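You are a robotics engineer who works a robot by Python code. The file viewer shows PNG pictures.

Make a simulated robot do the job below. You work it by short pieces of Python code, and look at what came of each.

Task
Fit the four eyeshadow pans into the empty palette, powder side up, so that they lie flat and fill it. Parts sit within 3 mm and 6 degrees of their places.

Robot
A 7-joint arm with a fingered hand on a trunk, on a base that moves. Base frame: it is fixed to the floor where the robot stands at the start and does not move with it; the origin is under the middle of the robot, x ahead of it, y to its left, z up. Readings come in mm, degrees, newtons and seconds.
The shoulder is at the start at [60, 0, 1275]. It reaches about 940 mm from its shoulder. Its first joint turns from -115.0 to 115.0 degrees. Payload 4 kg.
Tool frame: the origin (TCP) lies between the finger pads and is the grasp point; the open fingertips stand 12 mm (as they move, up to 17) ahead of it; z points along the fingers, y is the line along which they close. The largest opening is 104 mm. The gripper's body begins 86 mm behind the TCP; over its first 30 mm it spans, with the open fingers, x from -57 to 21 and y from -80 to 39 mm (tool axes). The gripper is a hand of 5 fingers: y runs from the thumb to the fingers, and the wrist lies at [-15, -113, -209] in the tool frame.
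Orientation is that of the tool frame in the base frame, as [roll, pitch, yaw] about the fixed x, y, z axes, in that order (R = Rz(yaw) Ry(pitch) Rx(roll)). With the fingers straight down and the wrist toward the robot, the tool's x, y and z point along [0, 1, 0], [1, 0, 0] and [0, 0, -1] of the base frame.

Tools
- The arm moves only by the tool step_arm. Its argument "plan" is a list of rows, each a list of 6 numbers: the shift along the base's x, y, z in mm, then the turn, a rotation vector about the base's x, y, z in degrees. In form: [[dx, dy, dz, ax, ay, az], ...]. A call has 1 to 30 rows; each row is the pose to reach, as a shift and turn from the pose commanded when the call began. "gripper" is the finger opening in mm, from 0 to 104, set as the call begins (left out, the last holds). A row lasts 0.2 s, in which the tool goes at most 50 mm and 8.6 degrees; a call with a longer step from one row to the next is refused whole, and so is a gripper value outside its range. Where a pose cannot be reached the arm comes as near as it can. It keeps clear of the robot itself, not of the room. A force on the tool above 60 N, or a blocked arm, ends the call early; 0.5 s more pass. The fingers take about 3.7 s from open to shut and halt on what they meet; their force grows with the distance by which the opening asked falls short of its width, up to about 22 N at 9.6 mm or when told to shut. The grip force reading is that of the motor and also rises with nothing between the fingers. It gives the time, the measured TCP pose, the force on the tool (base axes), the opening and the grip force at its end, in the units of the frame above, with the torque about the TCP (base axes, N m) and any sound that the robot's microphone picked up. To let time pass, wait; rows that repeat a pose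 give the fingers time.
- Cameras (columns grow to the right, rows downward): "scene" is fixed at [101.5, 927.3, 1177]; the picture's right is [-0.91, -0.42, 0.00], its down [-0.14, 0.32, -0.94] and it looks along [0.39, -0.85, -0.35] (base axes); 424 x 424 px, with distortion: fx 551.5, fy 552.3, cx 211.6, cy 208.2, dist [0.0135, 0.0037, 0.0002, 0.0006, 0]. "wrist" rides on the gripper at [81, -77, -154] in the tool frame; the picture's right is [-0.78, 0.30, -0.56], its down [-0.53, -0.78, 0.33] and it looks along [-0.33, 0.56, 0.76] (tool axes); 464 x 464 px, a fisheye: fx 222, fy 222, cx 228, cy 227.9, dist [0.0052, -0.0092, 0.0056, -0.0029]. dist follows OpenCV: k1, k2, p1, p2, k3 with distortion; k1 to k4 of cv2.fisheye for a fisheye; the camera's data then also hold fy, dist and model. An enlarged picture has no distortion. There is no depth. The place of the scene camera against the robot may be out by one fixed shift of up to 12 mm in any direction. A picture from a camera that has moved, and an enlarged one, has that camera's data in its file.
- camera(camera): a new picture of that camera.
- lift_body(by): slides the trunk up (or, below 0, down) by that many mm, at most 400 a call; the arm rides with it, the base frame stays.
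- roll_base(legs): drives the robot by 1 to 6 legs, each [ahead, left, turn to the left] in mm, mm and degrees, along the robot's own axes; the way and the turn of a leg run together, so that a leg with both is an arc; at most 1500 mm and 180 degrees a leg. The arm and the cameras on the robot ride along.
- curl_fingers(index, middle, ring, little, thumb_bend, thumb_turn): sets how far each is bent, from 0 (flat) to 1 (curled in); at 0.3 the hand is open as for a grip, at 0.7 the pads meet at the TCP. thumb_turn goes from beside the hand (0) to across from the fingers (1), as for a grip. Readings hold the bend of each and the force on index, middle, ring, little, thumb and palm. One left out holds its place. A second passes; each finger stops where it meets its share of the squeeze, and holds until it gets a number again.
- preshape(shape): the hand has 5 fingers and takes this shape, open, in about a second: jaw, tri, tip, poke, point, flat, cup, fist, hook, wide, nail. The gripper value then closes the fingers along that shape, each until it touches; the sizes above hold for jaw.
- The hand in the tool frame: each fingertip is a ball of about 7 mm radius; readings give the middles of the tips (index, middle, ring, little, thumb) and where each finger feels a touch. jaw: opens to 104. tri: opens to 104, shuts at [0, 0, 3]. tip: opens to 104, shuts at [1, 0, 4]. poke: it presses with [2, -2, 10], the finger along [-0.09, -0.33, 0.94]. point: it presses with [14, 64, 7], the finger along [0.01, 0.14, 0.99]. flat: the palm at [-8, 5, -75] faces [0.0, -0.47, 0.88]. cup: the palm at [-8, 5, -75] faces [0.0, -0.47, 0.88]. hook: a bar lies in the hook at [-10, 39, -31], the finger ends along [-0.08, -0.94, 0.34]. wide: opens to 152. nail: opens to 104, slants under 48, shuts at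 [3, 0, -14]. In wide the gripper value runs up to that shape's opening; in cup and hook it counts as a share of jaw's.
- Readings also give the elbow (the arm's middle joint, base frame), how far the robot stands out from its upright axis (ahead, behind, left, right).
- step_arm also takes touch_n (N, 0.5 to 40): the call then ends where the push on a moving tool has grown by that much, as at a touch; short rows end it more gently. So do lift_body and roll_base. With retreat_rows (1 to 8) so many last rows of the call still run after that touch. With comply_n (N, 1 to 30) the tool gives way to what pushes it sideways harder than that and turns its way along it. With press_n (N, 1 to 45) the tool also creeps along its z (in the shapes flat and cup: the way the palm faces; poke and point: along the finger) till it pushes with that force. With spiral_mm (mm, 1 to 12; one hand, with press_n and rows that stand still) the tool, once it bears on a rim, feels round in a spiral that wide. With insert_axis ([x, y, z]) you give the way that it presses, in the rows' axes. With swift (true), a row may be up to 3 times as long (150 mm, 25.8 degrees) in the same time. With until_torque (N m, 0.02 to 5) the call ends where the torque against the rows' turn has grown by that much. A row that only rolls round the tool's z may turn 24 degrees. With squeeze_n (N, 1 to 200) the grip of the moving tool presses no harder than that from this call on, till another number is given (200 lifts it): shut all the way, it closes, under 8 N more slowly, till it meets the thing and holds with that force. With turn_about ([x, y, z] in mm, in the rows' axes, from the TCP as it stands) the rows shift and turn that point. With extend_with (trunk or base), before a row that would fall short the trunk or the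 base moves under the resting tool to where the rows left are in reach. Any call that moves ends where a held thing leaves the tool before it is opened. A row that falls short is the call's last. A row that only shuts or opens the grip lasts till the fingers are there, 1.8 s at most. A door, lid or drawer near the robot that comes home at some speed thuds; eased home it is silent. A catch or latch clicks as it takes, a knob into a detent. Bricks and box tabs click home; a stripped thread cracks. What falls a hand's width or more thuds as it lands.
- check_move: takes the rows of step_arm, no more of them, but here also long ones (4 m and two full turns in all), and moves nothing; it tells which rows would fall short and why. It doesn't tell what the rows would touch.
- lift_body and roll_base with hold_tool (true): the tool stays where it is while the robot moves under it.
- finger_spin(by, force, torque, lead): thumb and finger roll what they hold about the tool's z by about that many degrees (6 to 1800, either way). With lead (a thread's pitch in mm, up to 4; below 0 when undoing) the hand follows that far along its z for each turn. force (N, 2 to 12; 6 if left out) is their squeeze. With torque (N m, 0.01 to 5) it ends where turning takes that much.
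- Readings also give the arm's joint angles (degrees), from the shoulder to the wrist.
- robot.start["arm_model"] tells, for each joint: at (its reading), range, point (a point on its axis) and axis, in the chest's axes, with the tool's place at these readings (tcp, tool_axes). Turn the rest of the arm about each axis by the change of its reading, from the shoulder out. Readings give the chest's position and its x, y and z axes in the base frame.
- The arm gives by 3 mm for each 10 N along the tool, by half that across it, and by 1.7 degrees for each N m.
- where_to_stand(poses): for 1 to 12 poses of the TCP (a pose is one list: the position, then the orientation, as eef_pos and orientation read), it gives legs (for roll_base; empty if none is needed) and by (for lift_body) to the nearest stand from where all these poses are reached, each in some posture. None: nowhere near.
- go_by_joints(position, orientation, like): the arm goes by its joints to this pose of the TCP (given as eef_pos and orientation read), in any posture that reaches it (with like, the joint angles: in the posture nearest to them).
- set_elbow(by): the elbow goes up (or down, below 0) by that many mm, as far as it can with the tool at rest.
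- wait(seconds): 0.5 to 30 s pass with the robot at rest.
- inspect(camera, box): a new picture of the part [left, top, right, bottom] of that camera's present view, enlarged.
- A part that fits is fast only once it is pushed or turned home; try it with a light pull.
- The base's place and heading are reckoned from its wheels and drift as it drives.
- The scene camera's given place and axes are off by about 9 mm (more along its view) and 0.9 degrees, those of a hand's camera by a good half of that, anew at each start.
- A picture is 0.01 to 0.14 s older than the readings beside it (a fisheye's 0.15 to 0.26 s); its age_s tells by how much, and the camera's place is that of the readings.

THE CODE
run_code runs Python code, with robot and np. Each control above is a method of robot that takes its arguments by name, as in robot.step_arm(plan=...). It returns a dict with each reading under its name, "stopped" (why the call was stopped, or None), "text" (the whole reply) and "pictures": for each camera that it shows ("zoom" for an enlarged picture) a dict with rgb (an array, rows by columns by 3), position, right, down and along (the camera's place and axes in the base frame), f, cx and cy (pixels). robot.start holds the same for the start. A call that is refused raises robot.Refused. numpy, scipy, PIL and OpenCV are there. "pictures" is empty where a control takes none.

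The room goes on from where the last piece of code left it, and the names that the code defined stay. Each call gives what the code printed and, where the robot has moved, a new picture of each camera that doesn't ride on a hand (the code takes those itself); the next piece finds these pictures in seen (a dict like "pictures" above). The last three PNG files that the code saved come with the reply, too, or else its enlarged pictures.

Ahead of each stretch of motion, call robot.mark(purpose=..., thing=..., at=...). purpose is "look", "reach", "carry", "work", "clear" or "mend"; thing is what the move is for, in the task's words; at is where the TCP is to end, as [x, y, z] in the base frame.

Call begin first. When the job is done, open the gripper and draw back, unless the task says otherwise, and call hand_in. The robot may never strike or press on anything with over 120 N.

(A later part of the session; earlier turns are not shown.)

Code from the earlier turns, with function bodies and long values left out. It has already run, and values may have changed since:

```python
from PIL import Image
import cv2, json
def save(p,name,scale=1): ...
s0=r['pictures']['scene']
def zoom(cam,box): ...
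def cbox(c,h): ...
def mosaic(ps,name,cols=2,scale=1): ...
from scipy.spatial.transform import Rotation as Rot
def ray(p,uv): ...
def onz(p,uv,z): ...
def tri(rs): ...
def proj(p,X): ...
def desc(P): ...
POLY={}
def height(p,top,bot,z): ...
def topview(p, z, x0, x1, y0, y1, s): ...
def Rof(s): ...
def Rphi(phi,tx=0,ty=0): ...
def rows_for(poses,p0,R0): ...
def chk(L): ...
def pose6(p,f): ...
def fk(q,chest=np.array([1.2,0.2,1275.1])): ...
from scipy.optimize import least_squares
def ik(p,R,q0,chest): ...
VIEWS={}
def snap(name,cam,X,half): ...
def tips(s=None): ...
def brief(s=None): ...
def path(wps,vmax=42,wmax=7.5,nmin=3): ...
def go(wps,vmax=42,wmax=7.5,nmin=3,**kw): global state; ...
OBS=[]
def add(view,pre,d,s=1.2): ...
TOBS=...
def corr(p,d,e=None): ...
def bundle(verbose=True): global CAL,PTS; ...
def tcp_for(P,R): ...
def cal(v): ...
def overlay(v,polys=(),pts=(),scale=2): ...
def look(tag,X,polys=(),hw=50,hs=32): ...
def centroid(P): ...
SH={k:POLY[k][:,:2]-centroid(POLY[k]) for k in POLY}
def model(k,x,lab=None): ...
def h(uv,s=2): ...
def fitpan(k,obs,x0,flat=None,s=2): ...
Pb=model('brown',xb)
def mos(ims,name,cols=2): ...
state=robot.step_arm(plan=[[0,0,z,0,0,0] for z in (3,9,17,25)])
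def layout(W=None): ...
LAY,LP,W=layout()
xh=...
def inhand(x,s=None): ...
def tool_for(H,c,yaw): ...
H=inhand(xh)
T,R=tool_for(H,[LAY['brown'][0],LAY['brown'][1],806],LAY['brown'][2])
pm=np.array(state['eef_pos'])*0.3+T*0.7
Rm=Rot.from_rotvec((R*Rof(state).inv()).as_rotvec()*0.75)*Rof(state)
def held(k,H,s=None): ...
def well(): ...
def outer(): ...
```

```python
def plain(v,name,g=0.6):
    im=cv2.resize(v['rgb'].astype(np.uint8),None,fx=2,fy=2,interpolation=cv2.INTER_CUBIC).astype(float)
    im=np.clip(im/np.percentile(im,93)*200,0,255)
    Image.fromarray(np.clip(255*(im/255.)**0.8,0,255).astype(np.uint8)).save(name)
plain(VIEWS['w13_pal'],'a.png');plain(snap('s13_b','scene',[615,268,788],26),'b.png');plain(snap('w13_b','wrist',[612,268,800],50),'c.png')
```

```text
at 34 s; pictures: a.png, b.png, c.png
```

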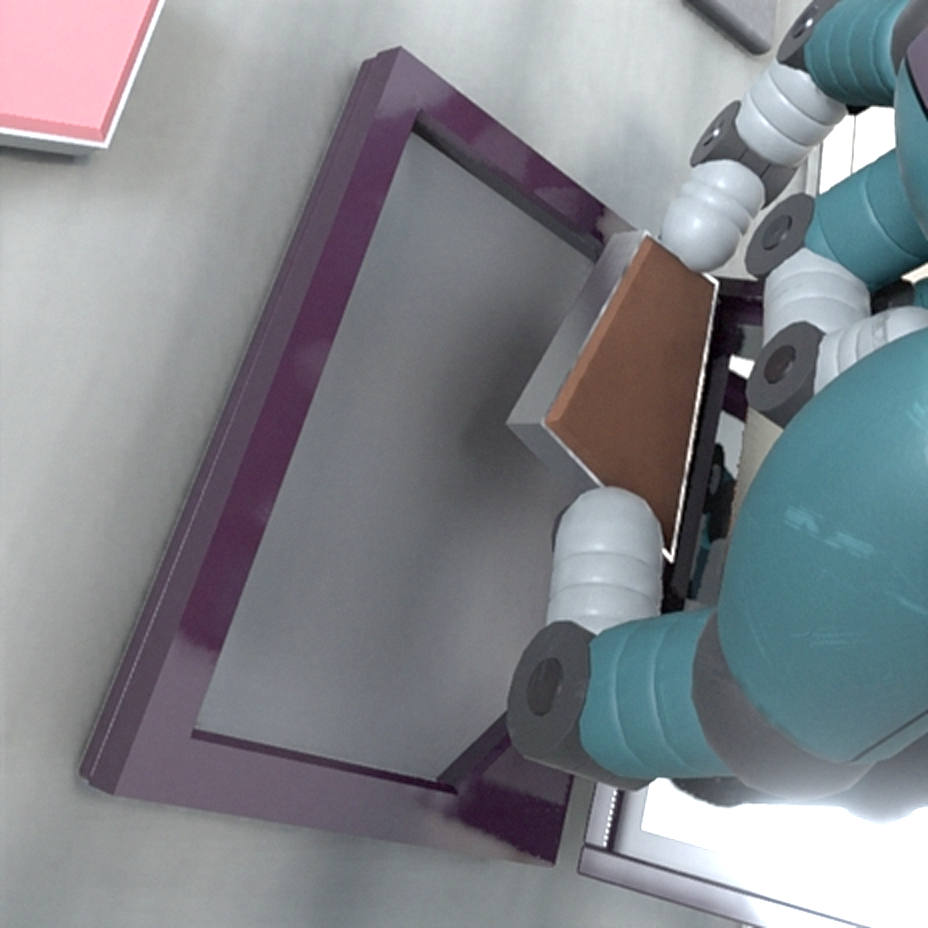

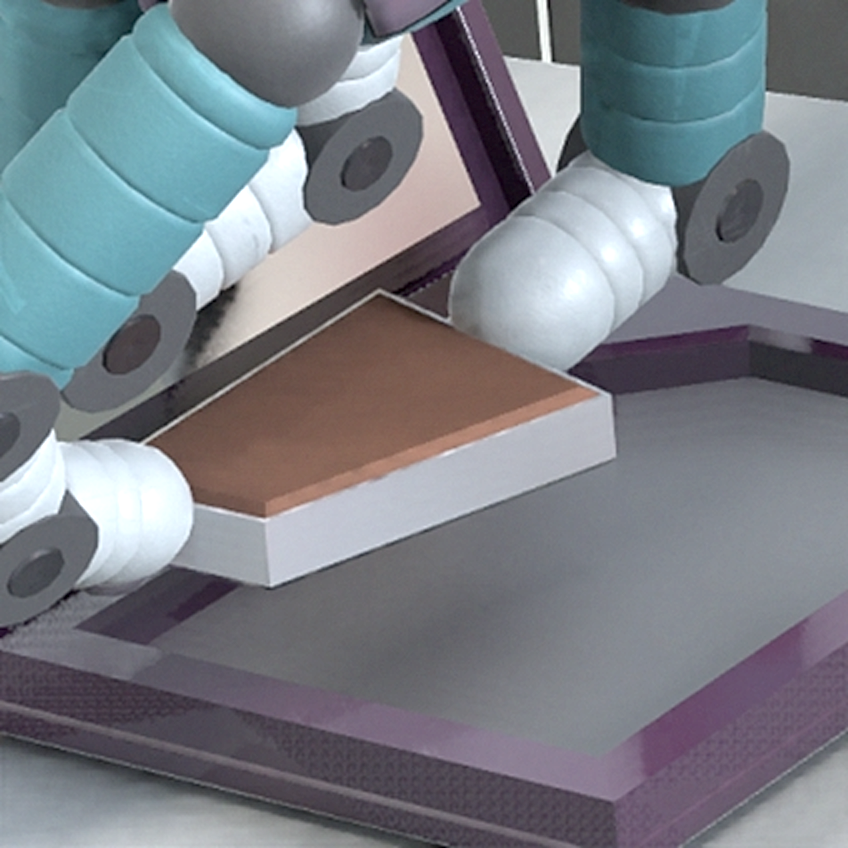

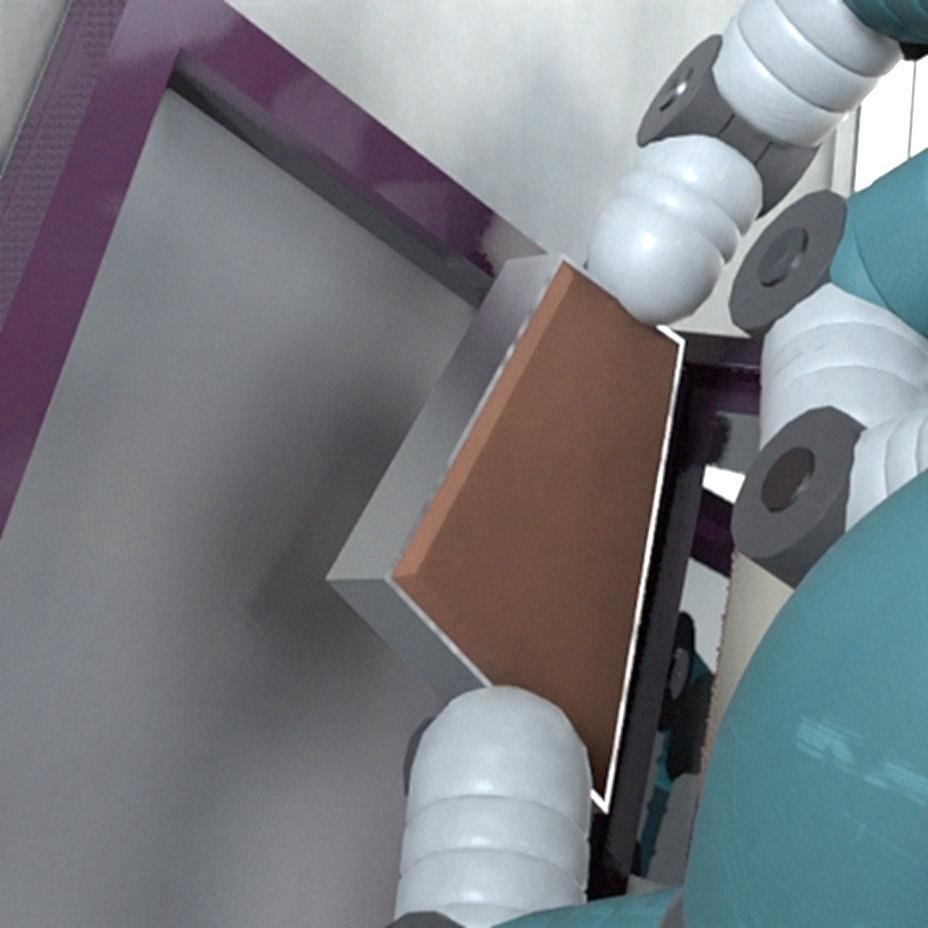

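```python
def add2(view,pre,d,s=0.8): add(view,pre,{k:tuple(h(uv)) for k,uv in d.items()},s)
add2('w13_pal','pal',{'oB':(401,46),'oC':(112,794),'oD':(554,864),'B':(421,107),'C':(191,738),'D':(458,793)})
add2('w13_pal','pink',{3:(107,148)})
add2('s13_b','pal',{'A':(74,628),'B':(599,757),'oB':(616,801),'D':(750,324)})
add2('w13_b','pal',{'B':(181,47)})
def palpts(q,z):
    cx,cy,a,L,Wd,c,t=q;L/=2;Wd/=2
    loc={'A':(L,Wd),'B':(-L,Wd),'C':(-L,-Wd),'D':(L-c,-Wd),'E':(L,-Wd+c),'oA':(L+t,Wd+t),'oB':(-L-t,Wd+t),'oC':(-L-t,-Wd-t),'oD':(L+t,-Wd-t)}
    co,si=np.cos(np.radians(a)),np.sin(np.radians(a))
    return {'pal'+k:np.array([cx+co*u-si*v,cy+si*u+co*v,z]) for k,(u,v) in loc.items()}
GRP={}
def bundle():
    global CAL,PTS,PALQ
    names=sorted({o[1].rstrip('b') for o in OBS if not o[1].startswith('pal')});grp=sorted({o[0].split('_')[0] for o in OBS if o[0][0]=='w'})
    x0=list(CAL['scene'])+list(CAL['wrist'])+[780,7,9.4]+[601,250,-2.3,62,86,16,7]
    for n in names: x0+=list(PTS[n][:2])
    x0+=[0.]*6*len(grp);x0=np.array(x0);g0=22+2*len(names)
    def PT(x):
        d=palpts(x[15:22].copy(),x[12]+x[14])
        for i,n in enumerate(names):
            d[n]=np.r_[x[22+2*i:24+2*i],x[12]+x[13]];d[n+'b']=np.r_[x[22+2*i:24+2*i],x[12]]
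        return d
    def C(x,v,noise=True):
        if VIEWS[v]['cam']=='scene': return corr(VIEWS[v],x[:6])
        g=v.split('_')[0]
        return corr(VIEWS[v],x[6:12],x[g0+6*grp.index(g):][:6] if noise else None)
    def f(x):
        cs={v:C(x,v) for v in {o[0] for o in OBS}};d=PT(x)
        r=[(proj(cs[v],d[n])[0]-uv)/s for v,n,uv,s in OBS]
        for v,i,uv,s in TOBS:
            V=VIEWS[v];r.append((proj(C(x,v,False),V['tR'].apply(V['tips'][i])+V['tp'])[0]-uv)/s/1.5)
        return np.r_[np.ravel(r),x[:3]/10,x[3:6]/0.8,x[6:9]/4,x[9:12]/0.5,(x[12]-780.3)/0.5,x[g0:]/np.tile([.7,.7,.7,.15,.15,.15],len(grp))]
    s=least_squares(f,x0,loss='soft_l1',f_scale=2);x=s.x;sd=np.sqrt(np.diag(np.linalg.inv(s.jac.T@s.jac)))
    CAL=dict(scene=x[:6],wrist=x[6:12],zt=x[12],hp=x[13],hpal=x[14]);PTS=PT(x);PALQ=x[15:22]
    print(CAL,'\npal',PALQ,'\nsd',sd[:22],'rms',np.sqrt(np.mean(s.fun**2)))
    GRP.update({g:x[g0+6*i:][:6] for i,g in enumerate(grp)});print(GRP)
    for o,r in zip(OBS+TOBS,s.fun[:2*(len(OBS)+len(TOBS))].reshape(-1,2)):
        if np.abs(r).max()>1.5: print(o,r*o[3])
    for k,n in [('brown',4),('pink',4),('cream',5),('teal',4)]:
        POLY[k]=np.array([PTS[k+str(i)] for i in range(n)]);SH[k]=POLY[k][:,:2]-centroid(POLY[k]);print(k);desc(POLY[k])
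bundle()
def cal(v):
    g=[k for k in VIEWS if VIEWS[k] is v][0].split('_')[0]
    return corr(v,CAL[v['cam']],GRP.get(g))
LAY,LP,W=layout();print(LAY)
xh=fitpan('brown',{'s13_b':{1:(266,518),'1b':(271,587),2:(611,393),'2b':(617,460),3:(381,289)},'w13_b':{0:(686,342),1:(562,254),'1b':(508,259),2:(386,579),'2b':(326,579),3:(607,813)}},[617,268,806,0,0,42])
```

```text
{'scene': array([-6.29, -5.02, 10.44,  0.49,  0.52,  0.43]), 'wrist': array([ 1.41, -5.26, -5.  , -0.15, -0.41, -0.09]), 'zt': np.float64(780.3991360514441), 'hp': np.float64(7.037703444866995), 'hpal': np.float64(9.58327494249126)} 
pal [601.14 249.98  -2.36  62.34  86.58  16.99   6.78] 
sd [2.71 1.48 1.97 0.09 0.16 0.07 0.67 0.81 0.74 0.17 0.14 0.13 0.41 0.1  0.21 0.75 0.74 0.17 0.29 0.29 0.24 0.1 ] rms 0.6656456856505746
{'w0': array([ 0.4 ,  0.19, -0.12,  0.  ,  0.02,  0.01]), 'w1': array([-0.24, -0.29, -0.25,  0.05, -0.07,  0.06]), 'w13': array([-0.9 , -0.28, -0.26, -0.04, -0.22, -0.11]), 'w2': array([ 0.06,  0.25,  0.43, -0.02,  0.08,  0.04])}
('s_pal', 'palC', (369, 196), 1.5) [ 3.77 -4.11]
('w0_pink', 'pink2', (307, 295), 1.2) [-1.87 -1.14]
('w2_pal', 'palA', (265, 125), 1.5) [ 3.14 -0.22]
('w1_pal', 'palB', (139, 303), 1.5) [2.64 0.84]
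('w1_pal', 'palC', (287, 404), 1.5) [-3.69  0.59]
('w13_pal', 'paloC', (np.float64(55.75), np.float64(396.75)), 0.8) [1.29 0.16]
('s_tips2', 0, (79, 226), 2) [ 0.1  -3.07]
brown
 pts [[471.5, 191.3], [456.1, 206.5], [420.6, 190.1], [438.1, 157.8]]
 len [21.65 39.13 36.83 47.33]  dir [ 135.28 -155.2   -61.57   45.16]  ang [ 89.89 110.48  86.37  73.26]  area 1231
pink
 pts [[531.1, 291.9], [492.2, 292.5], [504.5, 257.5], [532.5, 267.4]]
 len [38.85 37.12 29.67 24.6 ]  dir [179.13 -70.76  19.47  93.17]  ang [ 94.05  69.88  89.77 106.3 ]  area 1027
cream
 pts [[441.8, 319.4], [446.1, 342.0], [434.3, 360.9], [415.2, 364.9], [404.2, 345.2]]
 len [23.02 22.26 19.58 22.49 45.62]  dir [  79.24  121.94  168.17 -119.08  -34.54]  ang [ 66.23 137.29 133.77 107.25  95.46]  area 1067
teal
 pts [[466.8, 524.3], [459.6, 561.8], [412.7, 536.0], [421.6, 519.1]]
 len [38.16 53.49 19.07 45.52]  dir [ 100.81 -151.2   -62.47    6.55]  ang [ 85.73  72.02  91.26 110.99]  area 1376
(array([1.36, 1.42, 1.18, 1.21, 1.24, 1.03, 1.24, 1.18, 1.26, 1.58, 1.41, 1.11, 1.01, 1.6 , 1.4 , 1.08, 1.4 , 1.54]), array([1.12, 1.21, 0.91, 1.44, 1.26, 1.58, 1.24, 1.18, 1.53, 1.32]))
{'brown': array([617.8 , 268.28,  42.51]), 'pink': array([ 588.31,  277.17, -111.94]), 'cream': array([612.61, 226.72, -80.12]), 'teal': array([584.74, 235.29,  59.19])}
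brown pose [618.23 267.59 805.59  -0.72  -0.4   43.97] res [ 0.6  1.3  1.2 -0.1 -0.2  0.5 -0.7 -0.7  0.1  0.1  0.6  0.1  1.1 -0.3  0.2  0.9 -0.1 -0.1  0.1 -0.2 -0.3 -0.2]
at 34 s; pictures: none, as the robot has not moved
```

```python
def Rx_(x): return Rot.from_rotvec([x[3],x[4],0],degrees=True)*Rot.from_euler('z',x[5],degrees=True)
def carry_to(xh,xt):
    xt=np.array(xt,float);D=Rx_(xt)*Rx_(xh).inv();p=np.array(state['eef_pos'])
    return xt[:3]+D.apply(p-xh[:3]),D*Rof(state)
xt=np.array([617.8,268.2,796.6,2.0,0,42.5])
T,R=carry_to(xh,xt);print(T)
robot.mark(purpose='carry',thing='brown eyeshadow pan',at=T.tolist())
go([(T,R)],vmax=3,nmin=5);print(state.get('touch'))
def look2(tag,X,hw=76,hs=26):
    a=snap('w'+tag+'_pal','wrist',[603,252,793],hw);b=snap('s'+tag+'_b','scene',np.array(X)-[0,0,14],hs);plain(a,'a.png');plain(b,'b.png')
look2('14',[615,268,797])
```

```text
[623.2  269.35 784.31]
t 35.6 stop None pos [622.5, 270.5, 785.4] ori [177.6, 17.9, 167.5] F [-0.2, -0.4, 1.0] gap 40.7 grip 9.9 ff [7.8, 0.0, 0.1, 0.0, 7.8, 0.1]
  tips tool [[1.4, 26.8, -14.8], [1.6, -27.8, -14.8]] base [[622.1, 297.4, 800.1], [610.8, 244.0, 797.9]] q [-27.0, 58.9, -13.0, 83.8, -86.3, -32.9, 37.7]
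[[-2.0, 22.2, -9.8], None, None, None, [-1.8, -21.8, -8.8]]
at 36 s; pictures: scene, a.png, b.png
```

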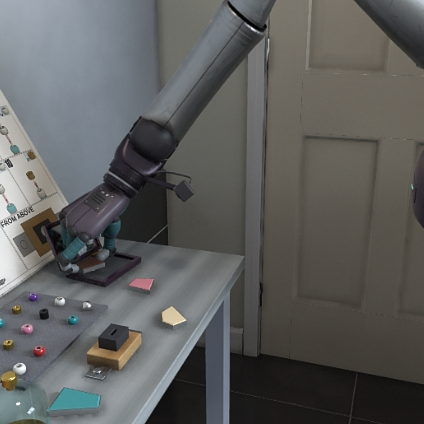

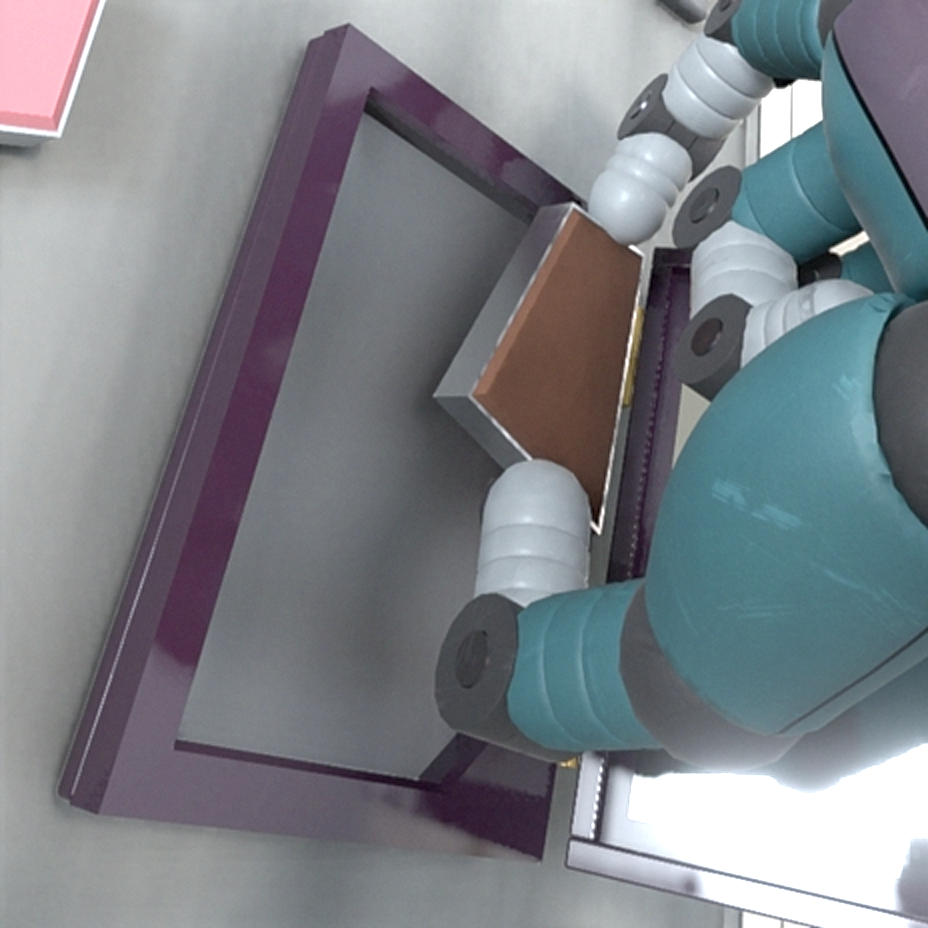

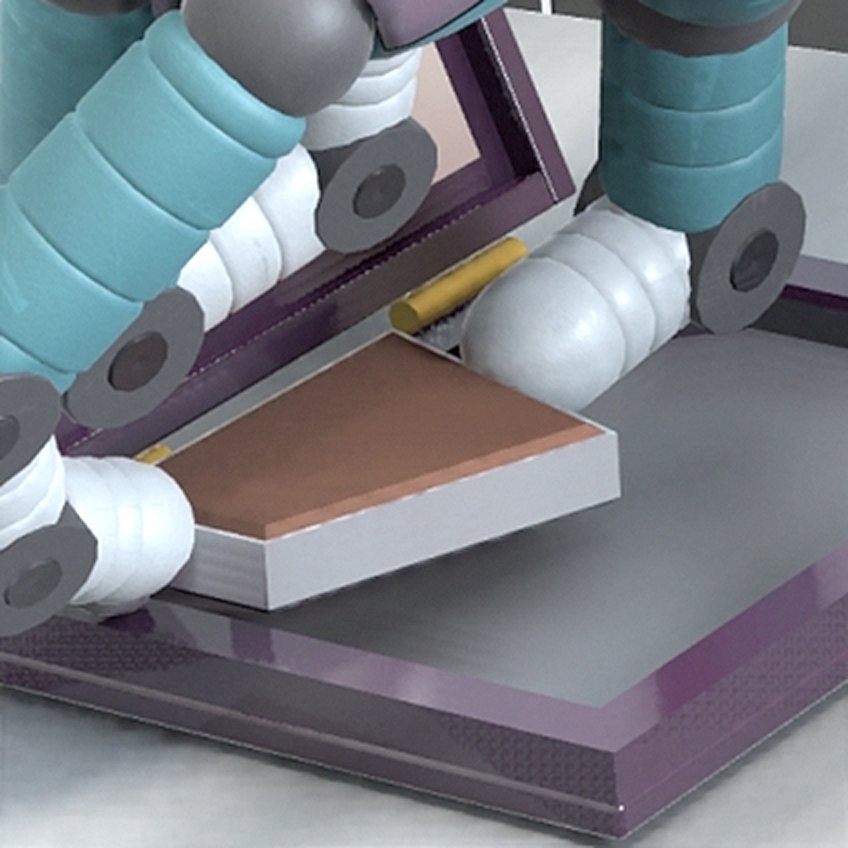

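```python
def resect(v,d,extra=None):
    V=VIEWS[v];P=dict(PTS);P.update(extra or {})
    def f(e):
        c=corr(V,CAL['wrist'],e);return np.r_[np.ravel([proj(c,P[k if k in P else 'pal'+k])[0]-h(uv) for k,uv in d.items()])/0.7,e/np.array([1,1,1,.25,.25,.25])]
    s=least_squares(f,np.zeros(6),loss='soft_l1',f_scale=2);GRP[v.split('_')[0]]=s.x;print('resect',s.x,(s.fun[:-6]*0.7).round(1))
PLACED={}
WALL={'brown':[(0,0),(3,4)],'pink':[(1,0),(2,1)],'teal':[(1,1),(2,2)],'cream':[(0,2),(1,3),(2,4)]}
INNER=[('brown',1,'pink',0),('pink',3,'teal',0),('teal',3,'cream',4),('cream',3,'brown',2),('teal',0,'brown',2)]
def edist(p,P,e):
    a=P[e,:2];b=P[(e+1)%len(P),:2];t=(b-a)/np.linalg.norm(b-a);return (p[:2]-a)@np.array([-t[1],t[0]])
def report(k,x):
    n=len(SH[k]);B=np.array([model(k,x,f'{i}b') for i in range(n)]);print('bottom z',B[:,2],' off place',x[[0,1,5]]-LAY[k])
    for e,w in WALL[k]: print('  wall',['left','near','right','cham','far'][w],[round(edist(B[(e+j)%n],W,w),2) for j in (0,1)])
    for a,e,b,m in INNER+[(b,m,a,e) for a,e,b,m in INNER]:
        if a==k and b in PLACED: print('  to',b,[round(-edist(B[(e+j)%n],model(b,PLACED[b]),m),2) for j in (0,1)])
resect('w14_pal',{'oB':(349,23),'oC':(99,813),'oD':(542,860),'B':(371,86),'C':(174,750),'D':(441,790),'pink3':(61,137)})
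xh=fitpan('brown',{'s14_b':{1:(265,541),'1b':(268,610),2:(615,432),'2b':(620,497),3:(392,332)},'w14_pal':{0:(644,254),1:(573,202),'1b':(540,207),2:(468,397),'2b':(433,396),3:(599,533)}},xt)
report('brown',xh)
```

```text
resect [ 0.7  -1.09 -0.67 -0.19  0.01 -0.43] [ 0.   0.3  0.5  0.1 -0.7  0.5 -0.6  0.   0.1 -0.9  1.5  0.6 -0.6 -0.5]
brown pose [617.98 268.48 797.5    2.16   0.05  42.9 ] res [ 0.1 -0.1  0.8 -0.9 -0.9 -0.7 -1.6 -0.3 -0.7 -1.2 -0.2  0.6 -0.7  0.4 -0.8 -0.  -1.1 -0.8 -1.2 -0.6 -2.1 -0.2]
bottom z [791.3  791.34 789.99 789.51]  off place [0.18 0.2  0.38]
  wall left [np.float64(0.81), np.float64(1.01)]
  wall far [np.float64(0.86), np.float64(1.21)]
at 36 s; pictures: none, as the robot has not moved
```

```python
robot.mark(purpose='clear',thing='brown eyeshadow pan',at=list(state['eef_pos']))
state=robot.step_arm(plan=[[0,0,0,0,0,0]],gripper=46);brief()
look2('15',[615,268,795])
```

```text
t 36.9 stop None pos [622.6, 270.7, 785.6] ori [177.5, 17.8, 167.4] F [-1.0, -0.5, 0.1] gap 45.3 grip 0.1 ff [0.0, 0.1, 0.0, 0.1, 0.1, 0.0]
  tips tool [[1.1, 30.9, -14.1], [1.3, -30.1, -15.2]] base [[623.6, 301.5, 800.0], [610.5, 241.9, 798.4]] q [-26.9, 58.9, -13.0, 83.8, -86.2, -32.9, 37.7]
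at 37 s; pictures: scene, a.png, b.png
```

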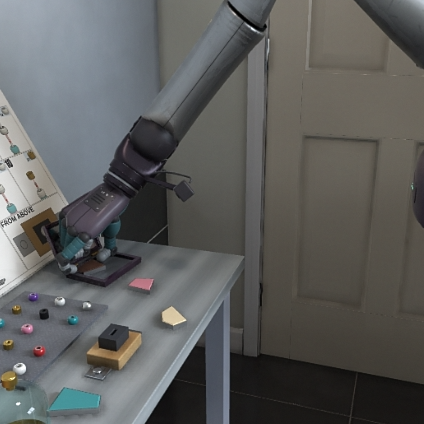

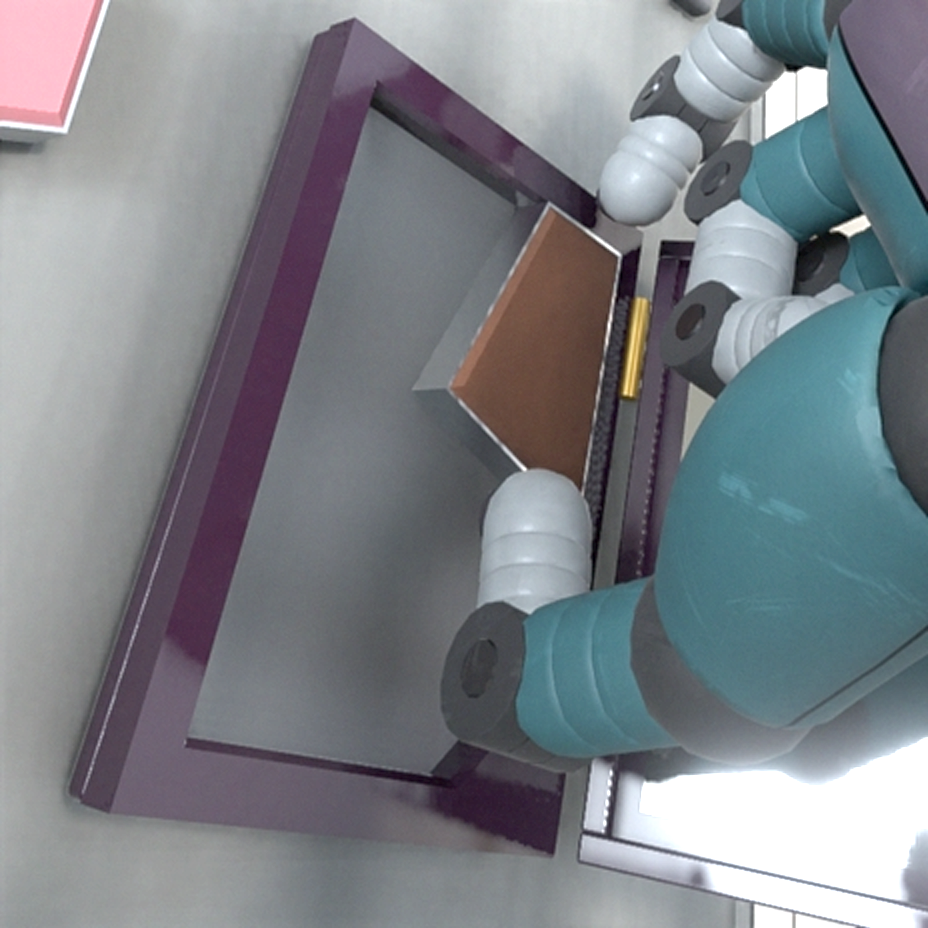

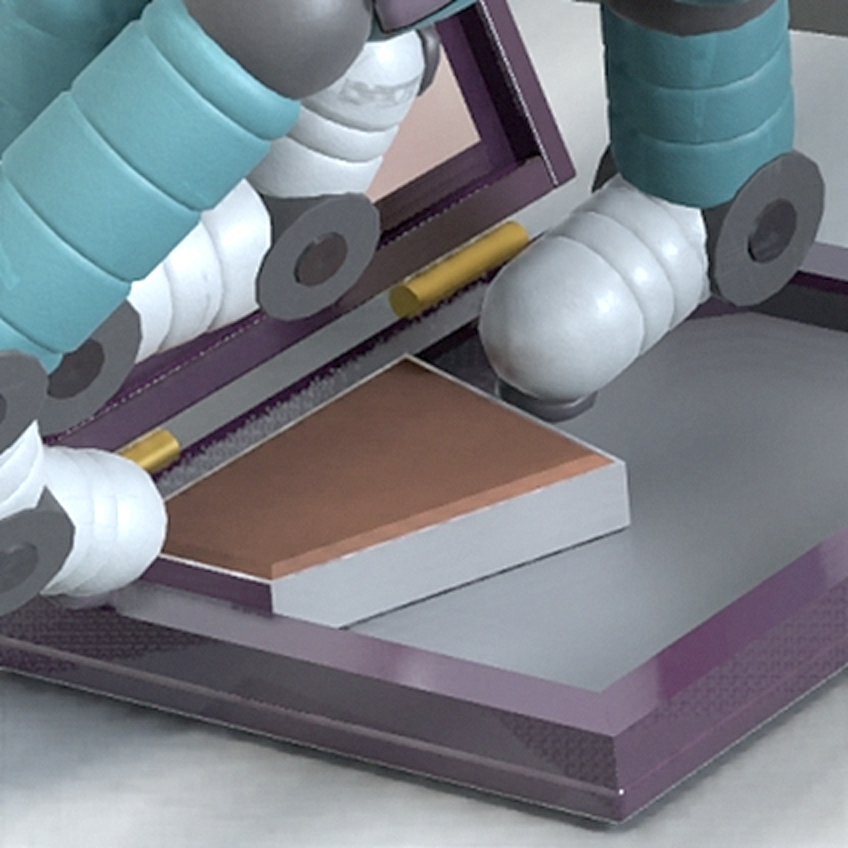

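```python
resect('w15_pal',{'oB':(355,17),'oC':(110,813),'oD':(554,855),'B':(378,80),'C':(186,749),'D':(453,787),'pink3':(67,133)})
xh=fitpan('brown',{'s15_b':{1:(272,581),2:(625,461),'2b':(630,525),3:(407,354)},'w15_pal':{0:(622,254),1:(549,202),2:(447,388),'2b':(413,389)}},xt)
report('brown',xh);PLACED['brown']=xh
def pinch(P,ea,eb,off=0):
    """line through centroid(+off sideways) along the mean normal; index on ea, thumb on eb"""
    P=np.array(P)[:,:2];n=len(P)
    def nrm(e): t=P[(e+1)%n]-P[e];t=t/np.linalg.norm(t);return np.array([t[1],-t[0]])
    d=nrm(ea)-nrm(eb);d/=np.linalg.norm(d);c=centroid(P)+off*np.array([-d[1],d[0]]);out=[]
    for e in (ea,eb):
        s=(P[e]-c)@nrm(e)/(d@nrm(e));q=c+s*d;out.append((q,np.linalg.norm(q-P[e]),np.linalg.norm(q-P[(e+1)%n])))
    G=(out[0][0]+out[1][0])/2;phi=np.degrees(np.arctan2(d[1],d[0]))
    print(f'  e{ea}/e{eb} G',G,'phi %.1f width %.1f half wedge %.1f'%(phi,np.linalg.norm(out[0][0]-out[1][0]),np.degrees(np.arccos(d@nrm(ea)))),'to corners',np.array([o[1:] for o in out]).ravel(),'at',out[0][0],out[1][0])
    return G,phi
for k,prs in {'cream':[(1,4),(0,3),(2,4)],'teal':[(0,2),(3,1)],'pink':[(3,1),(0,2)]}.items():
    print(k)
    for a,b in prs: pinch(POLY[k],a,b);pinch(LP[k],a,b)
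print(onz(cal(VIEWS['s_teal']),(815-424,553-424),783))
S0=corr(s0,CAL['scene'])
print([onz(S0,np.array(uv)/2,z).round() for uv,z in [((238,741),780),((283,686),780),((174,724),780),((283,665),796),((257,653),815)]])
```

```text
resect [ 0.03 -0.99  0.21 -0.21  0.08 -0.12] [ 0.3  0.4  0.5  0.1 -0.5  0.6 -0.6  0.1 -0.4 -1.   1.5  0.1 -0.4 -0.3]
brown pose [617.28 268.2  792.2    0.23   0.39  41.68] res [ 0.5  0.2 -0.5 -0.4 -0.4 -0.   0.3 -0.   0.   0.2  0.4 -0.3 -0.2 -0.  -0.6  0.1]
bottom z [785.15 785.3  785.26 784.97]  off place [-0.52 -0.08 -0.83]
  wall left [np.float64(1.65), np.float64(1.39)]
  wall far [np.float64(2.1), np.float64(1.44)]
cream
  e1/e4 G [428.02 345.33] phi 43.7 width 27.7 half wedge 11.8 to corners [15.23  7.04 16.73 28.89] at [438.04 354.91] [418.   335.76]
  e1/e4 G [613.41 226.13] phi -36.4 width 27.7 half wedge 11.8 to corners [15.23  7.04 16.73 28.89] at [624.56 217.9 ] [602.26 234.36]
  e0/e3 G [426.59 344.9 ] phi -19.9 width 39.9 half wedge 9.2 to corners [19.06  3.96 15.09  7.4 ] at [445.36 338.1 ] [407.82 351.71]
  e0/e3 G [612.74 227.47] phi -100.0 width 39.9 half wedge 9.2 to corners [19.06  3.96 15.09  7.4 ] at [609.26 207.81] [616.23 247.13]
  e2/e4 G [428.26 346.86] phi 66.8 width 30.5 half wedge 11.4 to corners [ 0.06 19.52 21.88 23.74] at [434.26 360.89] [422.25 332.84]
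  e2/e4 G [614.96 226.17] phi -13.3 width 30.5 half wedge 11.4 to corners [ 0.06 19.52 21.88 23.74] at [629.81 222.65] [600.11 229.68]
teal
  e0/e2 G [440.1  535.65] phi 19.2 width 48.7 half wedge 8.4 to corners [19.67 18.49  9.45  9.62] at [463.08 543.64] [417.11 527.66]
  e0/e2 G [584.2  232.65] phi 78.4 width 48.7 half wedge 8.4 to corners [19.67 18.49  9.45  9.62] at [589.11 256.49] [579.29 208.82]
  e3/e1 G [442.78 536.09] phi -72.3 width 29.4 half wedge 11.1 to corners [25.86 19.66 24.3  29.19] at [447.25 522.08] [438.32 550.1 ]
  e3/e1 G [585.19 235.18] phi -13.1 width 29.4 half wedge 11.1 to corners [25.86 19.66 24.3  29.19] at [599.51 231.84] [570.87 238.53]
pink
  e3/e1 G [515.07 278.04] phi 11.2 width 33.9 half wedge 8.0 to corners [13.97 10.63 18.84 18.28] at [531.68 281.33] [498.45 274.75]
  e3/e1 G [588.07 275.94] phi -100.7 width 33.9 half wedge 8.0 to corners [13.97 10.63 18.84 18.28] at [584.92 259.3 ] [591.23 292.58]
  e0/e2 G [513.97 276.98] phi 99.3 width 30.9 half wedge 10.2 to corners [19.62 19.23 12.72 16.95] at [511.48 292.24] [516.47 261.73]
  e0/e2 G [587.51 277.35] phi -12.6 width 30.9 half wedge 10.2 to corners [19.62 19.23 12.72 16.95] at [602.59 273.96] [572.42 280.73]
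[440.19 490.82 783.  ]
[array([434., 466., 780.]), array([439., 406., 780.]), array([478., 467., 780.]), array([438., 407., 796.]), array([443., 427., 815.])]
at 37 s; pictures: none, as the robot has not moved
```

```python
PIN=np.array([1.2,-0.5,-14.6])
G,phi=pinch(POLY['cream'],3,0,1.0)
R=Rphi(phi,0,-15);T=tcp_for([G[0],G[1],789.3],R);print(T)
p0=np.array(state['eef_pos']);R0=Rof(state)
wps=[(p0+[-6,0,25],R0),(np.array([520,315,850]),Rphi(120,0,-16)),(T+[0,0,25],R)]
print(robot.check_move(plan=path(wps,vmax=30))['text'])
R2=Rphi(80,0,-15)
print(robot.check_move(plan=rows_for(wps+[(T,R),(T+[0,0,30],R),(tcp_for([612,228,820],R2),R2),(tcp_for([612,228,799],R2),R2)],p0,R0))['text'])
ch=np.array(state['chest position']);q=np.array(state['joint angles'])
for p,Rr in wps+[(T,R)]:
    q,e=ik(p,Rr,q,ch);print(q.round(),e,fk(q,ch)[2][[3,5]].round().tolist())
```

```text
e3/e0 G [426.25 343.96] phi 160.1 width 40.3 half wedge 9.2 to corners [16.1   6.39 18.05  4.97] at [407.33 350.82] [445.17 337.11]
[427.46 348.78 775.51]
every row is in reach
fingertips at the last pose, as now bent (base frame): [[398.0, 355.0, 814.0], [430.0, 344.0, 850.0], [436.0, 355.0, 864.0], [441.0, 364.0, 872.0], [454.0, 334.0, 814.0]]
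every row is in reach
fingertips at the last pose, as now bent (base frame): [[618.0, 258.0, 798.0], [612.0, 224.0, 835.0], [625.0, 220.0, 848.0], [635.0, 217.0, 856.0], [607.0, 199.0, 799.0]]
[-28.  56. -14.  86. -89. -33.  41.] 0.001213957342254033 [[316.0, 137.0, 1274.0], [543.0, 162.0, 1010.0]]
[ -33.   51.  -16.   85. -114.  -58.   34.] 0.0037518265932777973 [[290.0, 148.0, 1296.0], [539.0, 195.0, 1055.0]]
[ -38.   58.  -12.   79. -129.  -70.   15.] 0.0025502706523332676 [[295.0, 186.0, 1260.0], [521.0, 273.0, 1007.0]]
[ -38.   62.  -11.   78. -129.  -69.   14.] 0.0003230006760598782 [[304.0, 190.0, 1243.0], [521.0, 273.0, 982.0]]
at 37 s; pictures: scene
```

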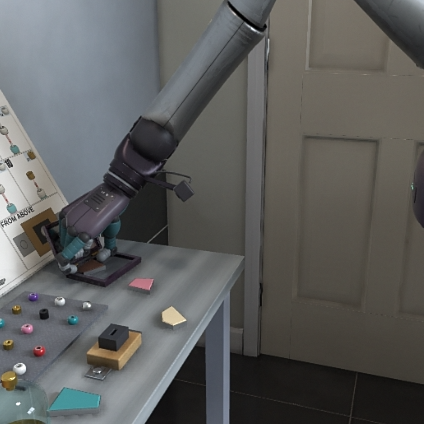

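```python
robot.mark(purpose='reach',thing='cream eyeshadow pan',at=T.tolist())
wps=[(p0+[-6,0,25],R0),(np.array([520,315,835]),Rphi(120,0,-16)),(T+[0,0,18],R)]
go(wps,vmax=30,gripper=49)
a=snap('w16_cream','wrist',[427,345,795],52);b=snap('s16_cream','scene',[427,345,782],36)
plain(a,'a.png');plain(b,'b.png');mos([overlay(v,[POLY['cream']],tips(),1) for v in (a,b)],'m.png')
```

```text
t 40.9 stop None pos [427.3, 348.7, 794.4] ori [179.9, 15.0, -110.3] F [0.4, -0.5, -0.7] gap 49.3 grip 0.1 ff [0.1, 0.0, 0.1, 0.0, 0.0, 0.1]
  tips tool [[0.7, 32.6, -12.8], [0.9, -32.2, -14.5]] base [[395.4, 356.2, 806.6], [455.9, 333.2, 808.1]] q [-37.9, 58.9, -11.5, 79.5, -129.2, -69.6, 15.1]
at 41 s; pictures: scene, a.png, b.png, m.png
```

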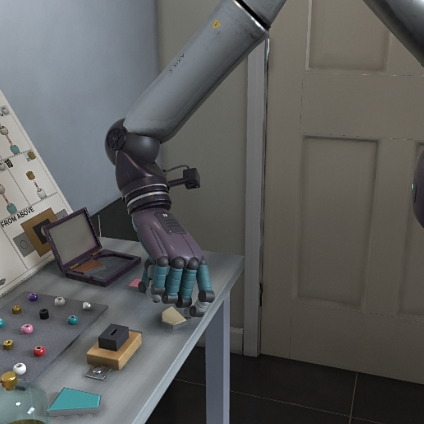

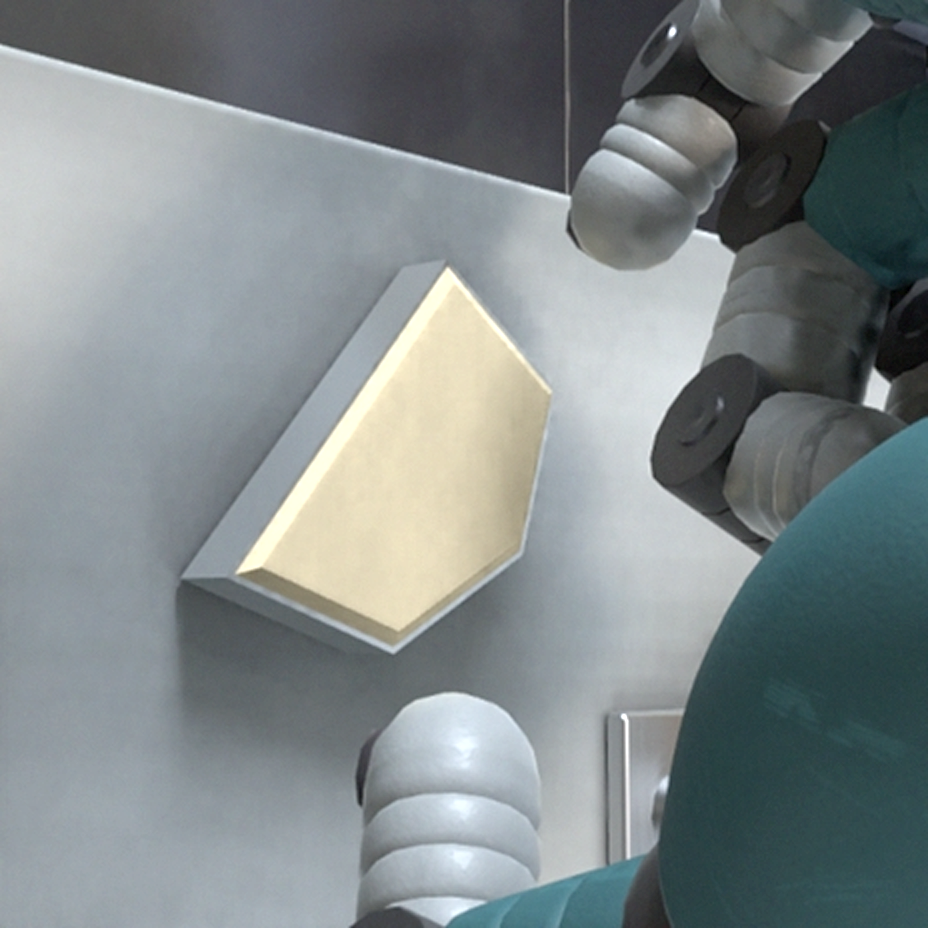

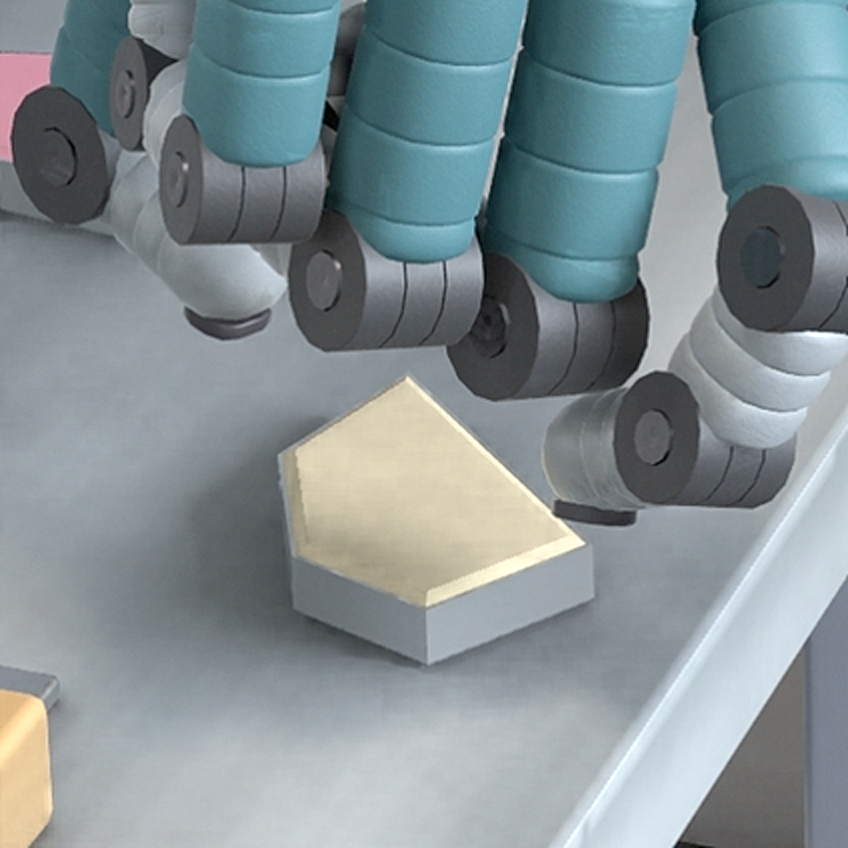

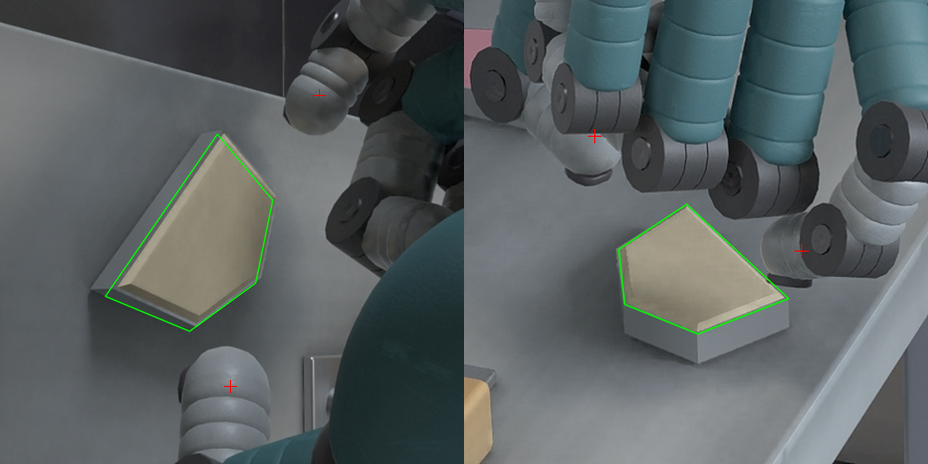

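```python
add2('w16_cream','cream',{0:(228,577),1:(393,655),2:(524,554),3:(553,392),4:(445,259),'0b':(179,579),'4b':(403,266)})
add2('s16_cream','cream',{0:(408,373),1:(277,455),2:(291,558),3:(426,608),4:(593,545),'3b':(428,665),'4b':(594,597),'2b':(293,610)})
add2('w15_pal','pal',{'oB':(355,17),'oC':(110,813),'oD':(554,855),'B':(378,80),'C':(186,749),'D':(453,787)});add2('w15_pal','pink',{3:(67,133)})
OBS[:]=[o for o in OBS if (o[0],o[1]) not in [('s_pal','palC'),('w1_pal','palC')]]
bundle();LAY,LP,W=layout();print(LAY)
G,phi=pinch(POLY['cream'],3,0,1.0)
def seen_at(v,X):
    """where the hand's readings place a model point, by this wrist view"""
    uv=proj(cal(VIEWS[v]),X)[0];return onz(corr(VIEWS[v],CAL['wrist']),uv,X[2])
print(seen_at('w16_cream',np.r_[G,787.4]))
plain(snap('s16_pal','scene',[603,250,775],40),'a.png')
```

```text
{'scene': array([-5.34, -4.44, 10.86,  0.51,  0.48,  0.43]), 'wrist': array([ 1.1 , -5.86, -5.59, -0.23, -0.39, -0.15]), 'zt': np.float64(780.6114701914354), 'hp': np.float64(6.999694761480694), 'hpal': np.float64(9.559816923515015)} 
pal [600.42 250.28  -2.3   62.32  86.63  17.06   6.78] 
sd [2.26 1.31 1.85 0.08 0.14 0.07 0.58 0.63 0.53 0.15 0.12 0.11 0.41 0.08 0.2  0.6  0.56 0.15 0.26 0.28 0.23 0.08] rms 0.6432247679265474
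{'w0': array([ 0.39,  0.17, -0.13,  0.02,  0.01, -0.01]), 'w1': array([-0.09, -0.28, -0.27,  0.07, -0.07,  0.06]), 'w13': array([-0.79, -0.38, -0.14,  0.01, -0.25, -0.09]), 'w2': array([-0.02,  0.35,  0.48, -0.  ,  0.08,  0.05]), 'w14': array([ 0.7 , -1.09, -0.67, -0.19,  0.01, -0.43]), 'w15': array([ 0.2 , -0.69,  0.24, -0.03,  0.04, -0.04]), 'w16': array([-0.57,  0.44, -0.37, -0.06, -0.03,  0.02])}
('s_cream', 'cream1', (102, 165), 1.2) [-3.4   1.26]
('w0_pink', 'pink2', (307, 295), 1.2) [-1.97 -1.12]
('w2_cream', 'cream0b', (412, 436), 1.2) [-2.2  -0.39]
('w2_pal', 'palA', (265, 125), 1.5) [ 3.12 -0.44]
('w13_pal', 'paloC', (np.float64(55.75), np.float64(396.75)), 0.8) [1.34 0.33]
('w15_pal', 'palD', (np.float64(226.25), np.float64(393.25)), 0.8) [1.31 0.14]
('s_tips2', 0, (79, 226), 2) [-0.78 -3.34]
brown
 pts [[470.9, 191.7], [455.5, 206.9], [420.1, 190.6], [437.6, 158.1]]
 len [21.66 39.1  36.85 47.31]  dir [ 135.28 -155.21  -61.57   45.18]  ang [ 89.9  110.49  86.37  73.24]  area 1232
pink
 pts [[530.4, 292.3], [491.6, 292.9], [503.8, 257.8], [531.8, 267.7]]
 len [38.83 37.1  29.65 24.63]  dir [179.1  -70.71  19.33  93.27]  ang [ 94.17  69.81  89.97 106.06]  area 1027
cream
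 pts [[441.0, 319.7], [445.8, 342.4], [433.7, 361.3], [414.6, 365.1], [403.6, 345.5]]
 len [23.26 22.46 19.47 22.47 45.45]  dir [  78.01  122.77  168.86 -119.27  -34.59]  ang [ 67.41 135.24 133.91 108.14  95.31]  area 1076
teal
 pts [[465.9, 524.4], [458.7, 561.9], [411.9, 536.1], [420.7, 519.2]]
 len [38.13 53.41 19.07 45.46]  dir [ 100.87 -151.2   -62.42    6.56]  ang [ 85.69  72.06  91.22 111.02]  area 1373
(array([1.38, 1.44, 1.16, 1.21, 1.25, 1.08, 1.24, 1.12, 1.19, 1.54, 1.49, 1.21, 1.29, 1.43, 1.07, 1.11, 1.29, 1.7 ]), array([1.11, 1.19, 0.93, 1.48, 1.18, 1.49, 1.25, 1.15, 1.55, 1.36]))
{'brown': array([617.06, 268.62,  42.57]), 'pink': array([ 587.56,  277.45, -111.86]), 'cream': array([611.87, 227.04, -79.98]), 'teal': array([583.99, 235.61,  59.27])}
  e3/e0 G [425.79 344.22] phi 159.4 width 40.4 half wedge 8.6 to corners [15.75  6.72 17.81  5.45] at [406.88 351.34] [444.7 337.1]
[424.94 345.15 787.4 ]
at 41 s; pictures: a.png
```

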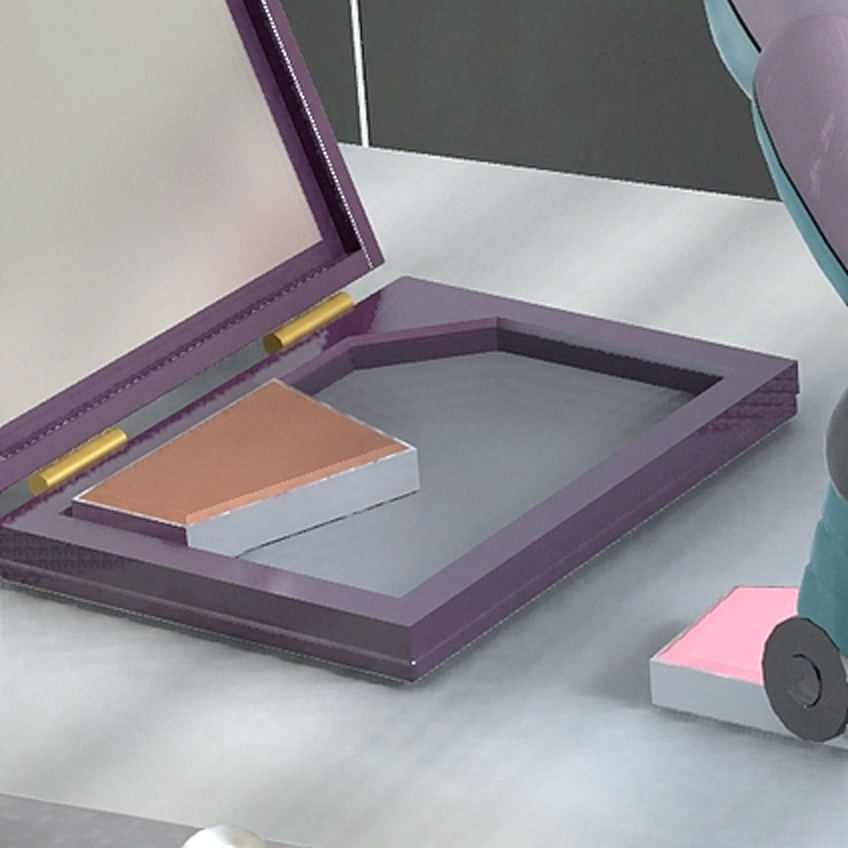

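```python
R=Rphi(159.4,0,-15);T=tcp_for([425.3,344.7,788.0],R)
robot.mark(purpose='reach',thing='cream eyeshadow pan',at=T.tolist())
go([(T,R)],vmax=6,gripper=46);print(state.get('touch'))
look('17_cream',[426,345,790],[POLY['cream']]);
```

```text
t 42.4 stop None pos [427.3, 350.5, 775.1] ori [179.8, 15.0, -110.3] F [0.2, 0.3, 4.1] gap 45.6 grip 0.1 ff [3.9, 0.1, 0.0, 0.0, 0.2, 0.0]
  tips tool [[0.9, 30.2, -14.1], [0.8, -31.9, -15.2]] base [[397.4, 356.7, 788.6], [455.6, 335.0, 789.5]] q [-37.7, 61.4, -11.1, 78.6, -128.5, -68.5, 14.1]
[[4.6, 27.0, -6.5], None, None, None, None]
at 42 s; pictures: scene, a.png, b.png
```

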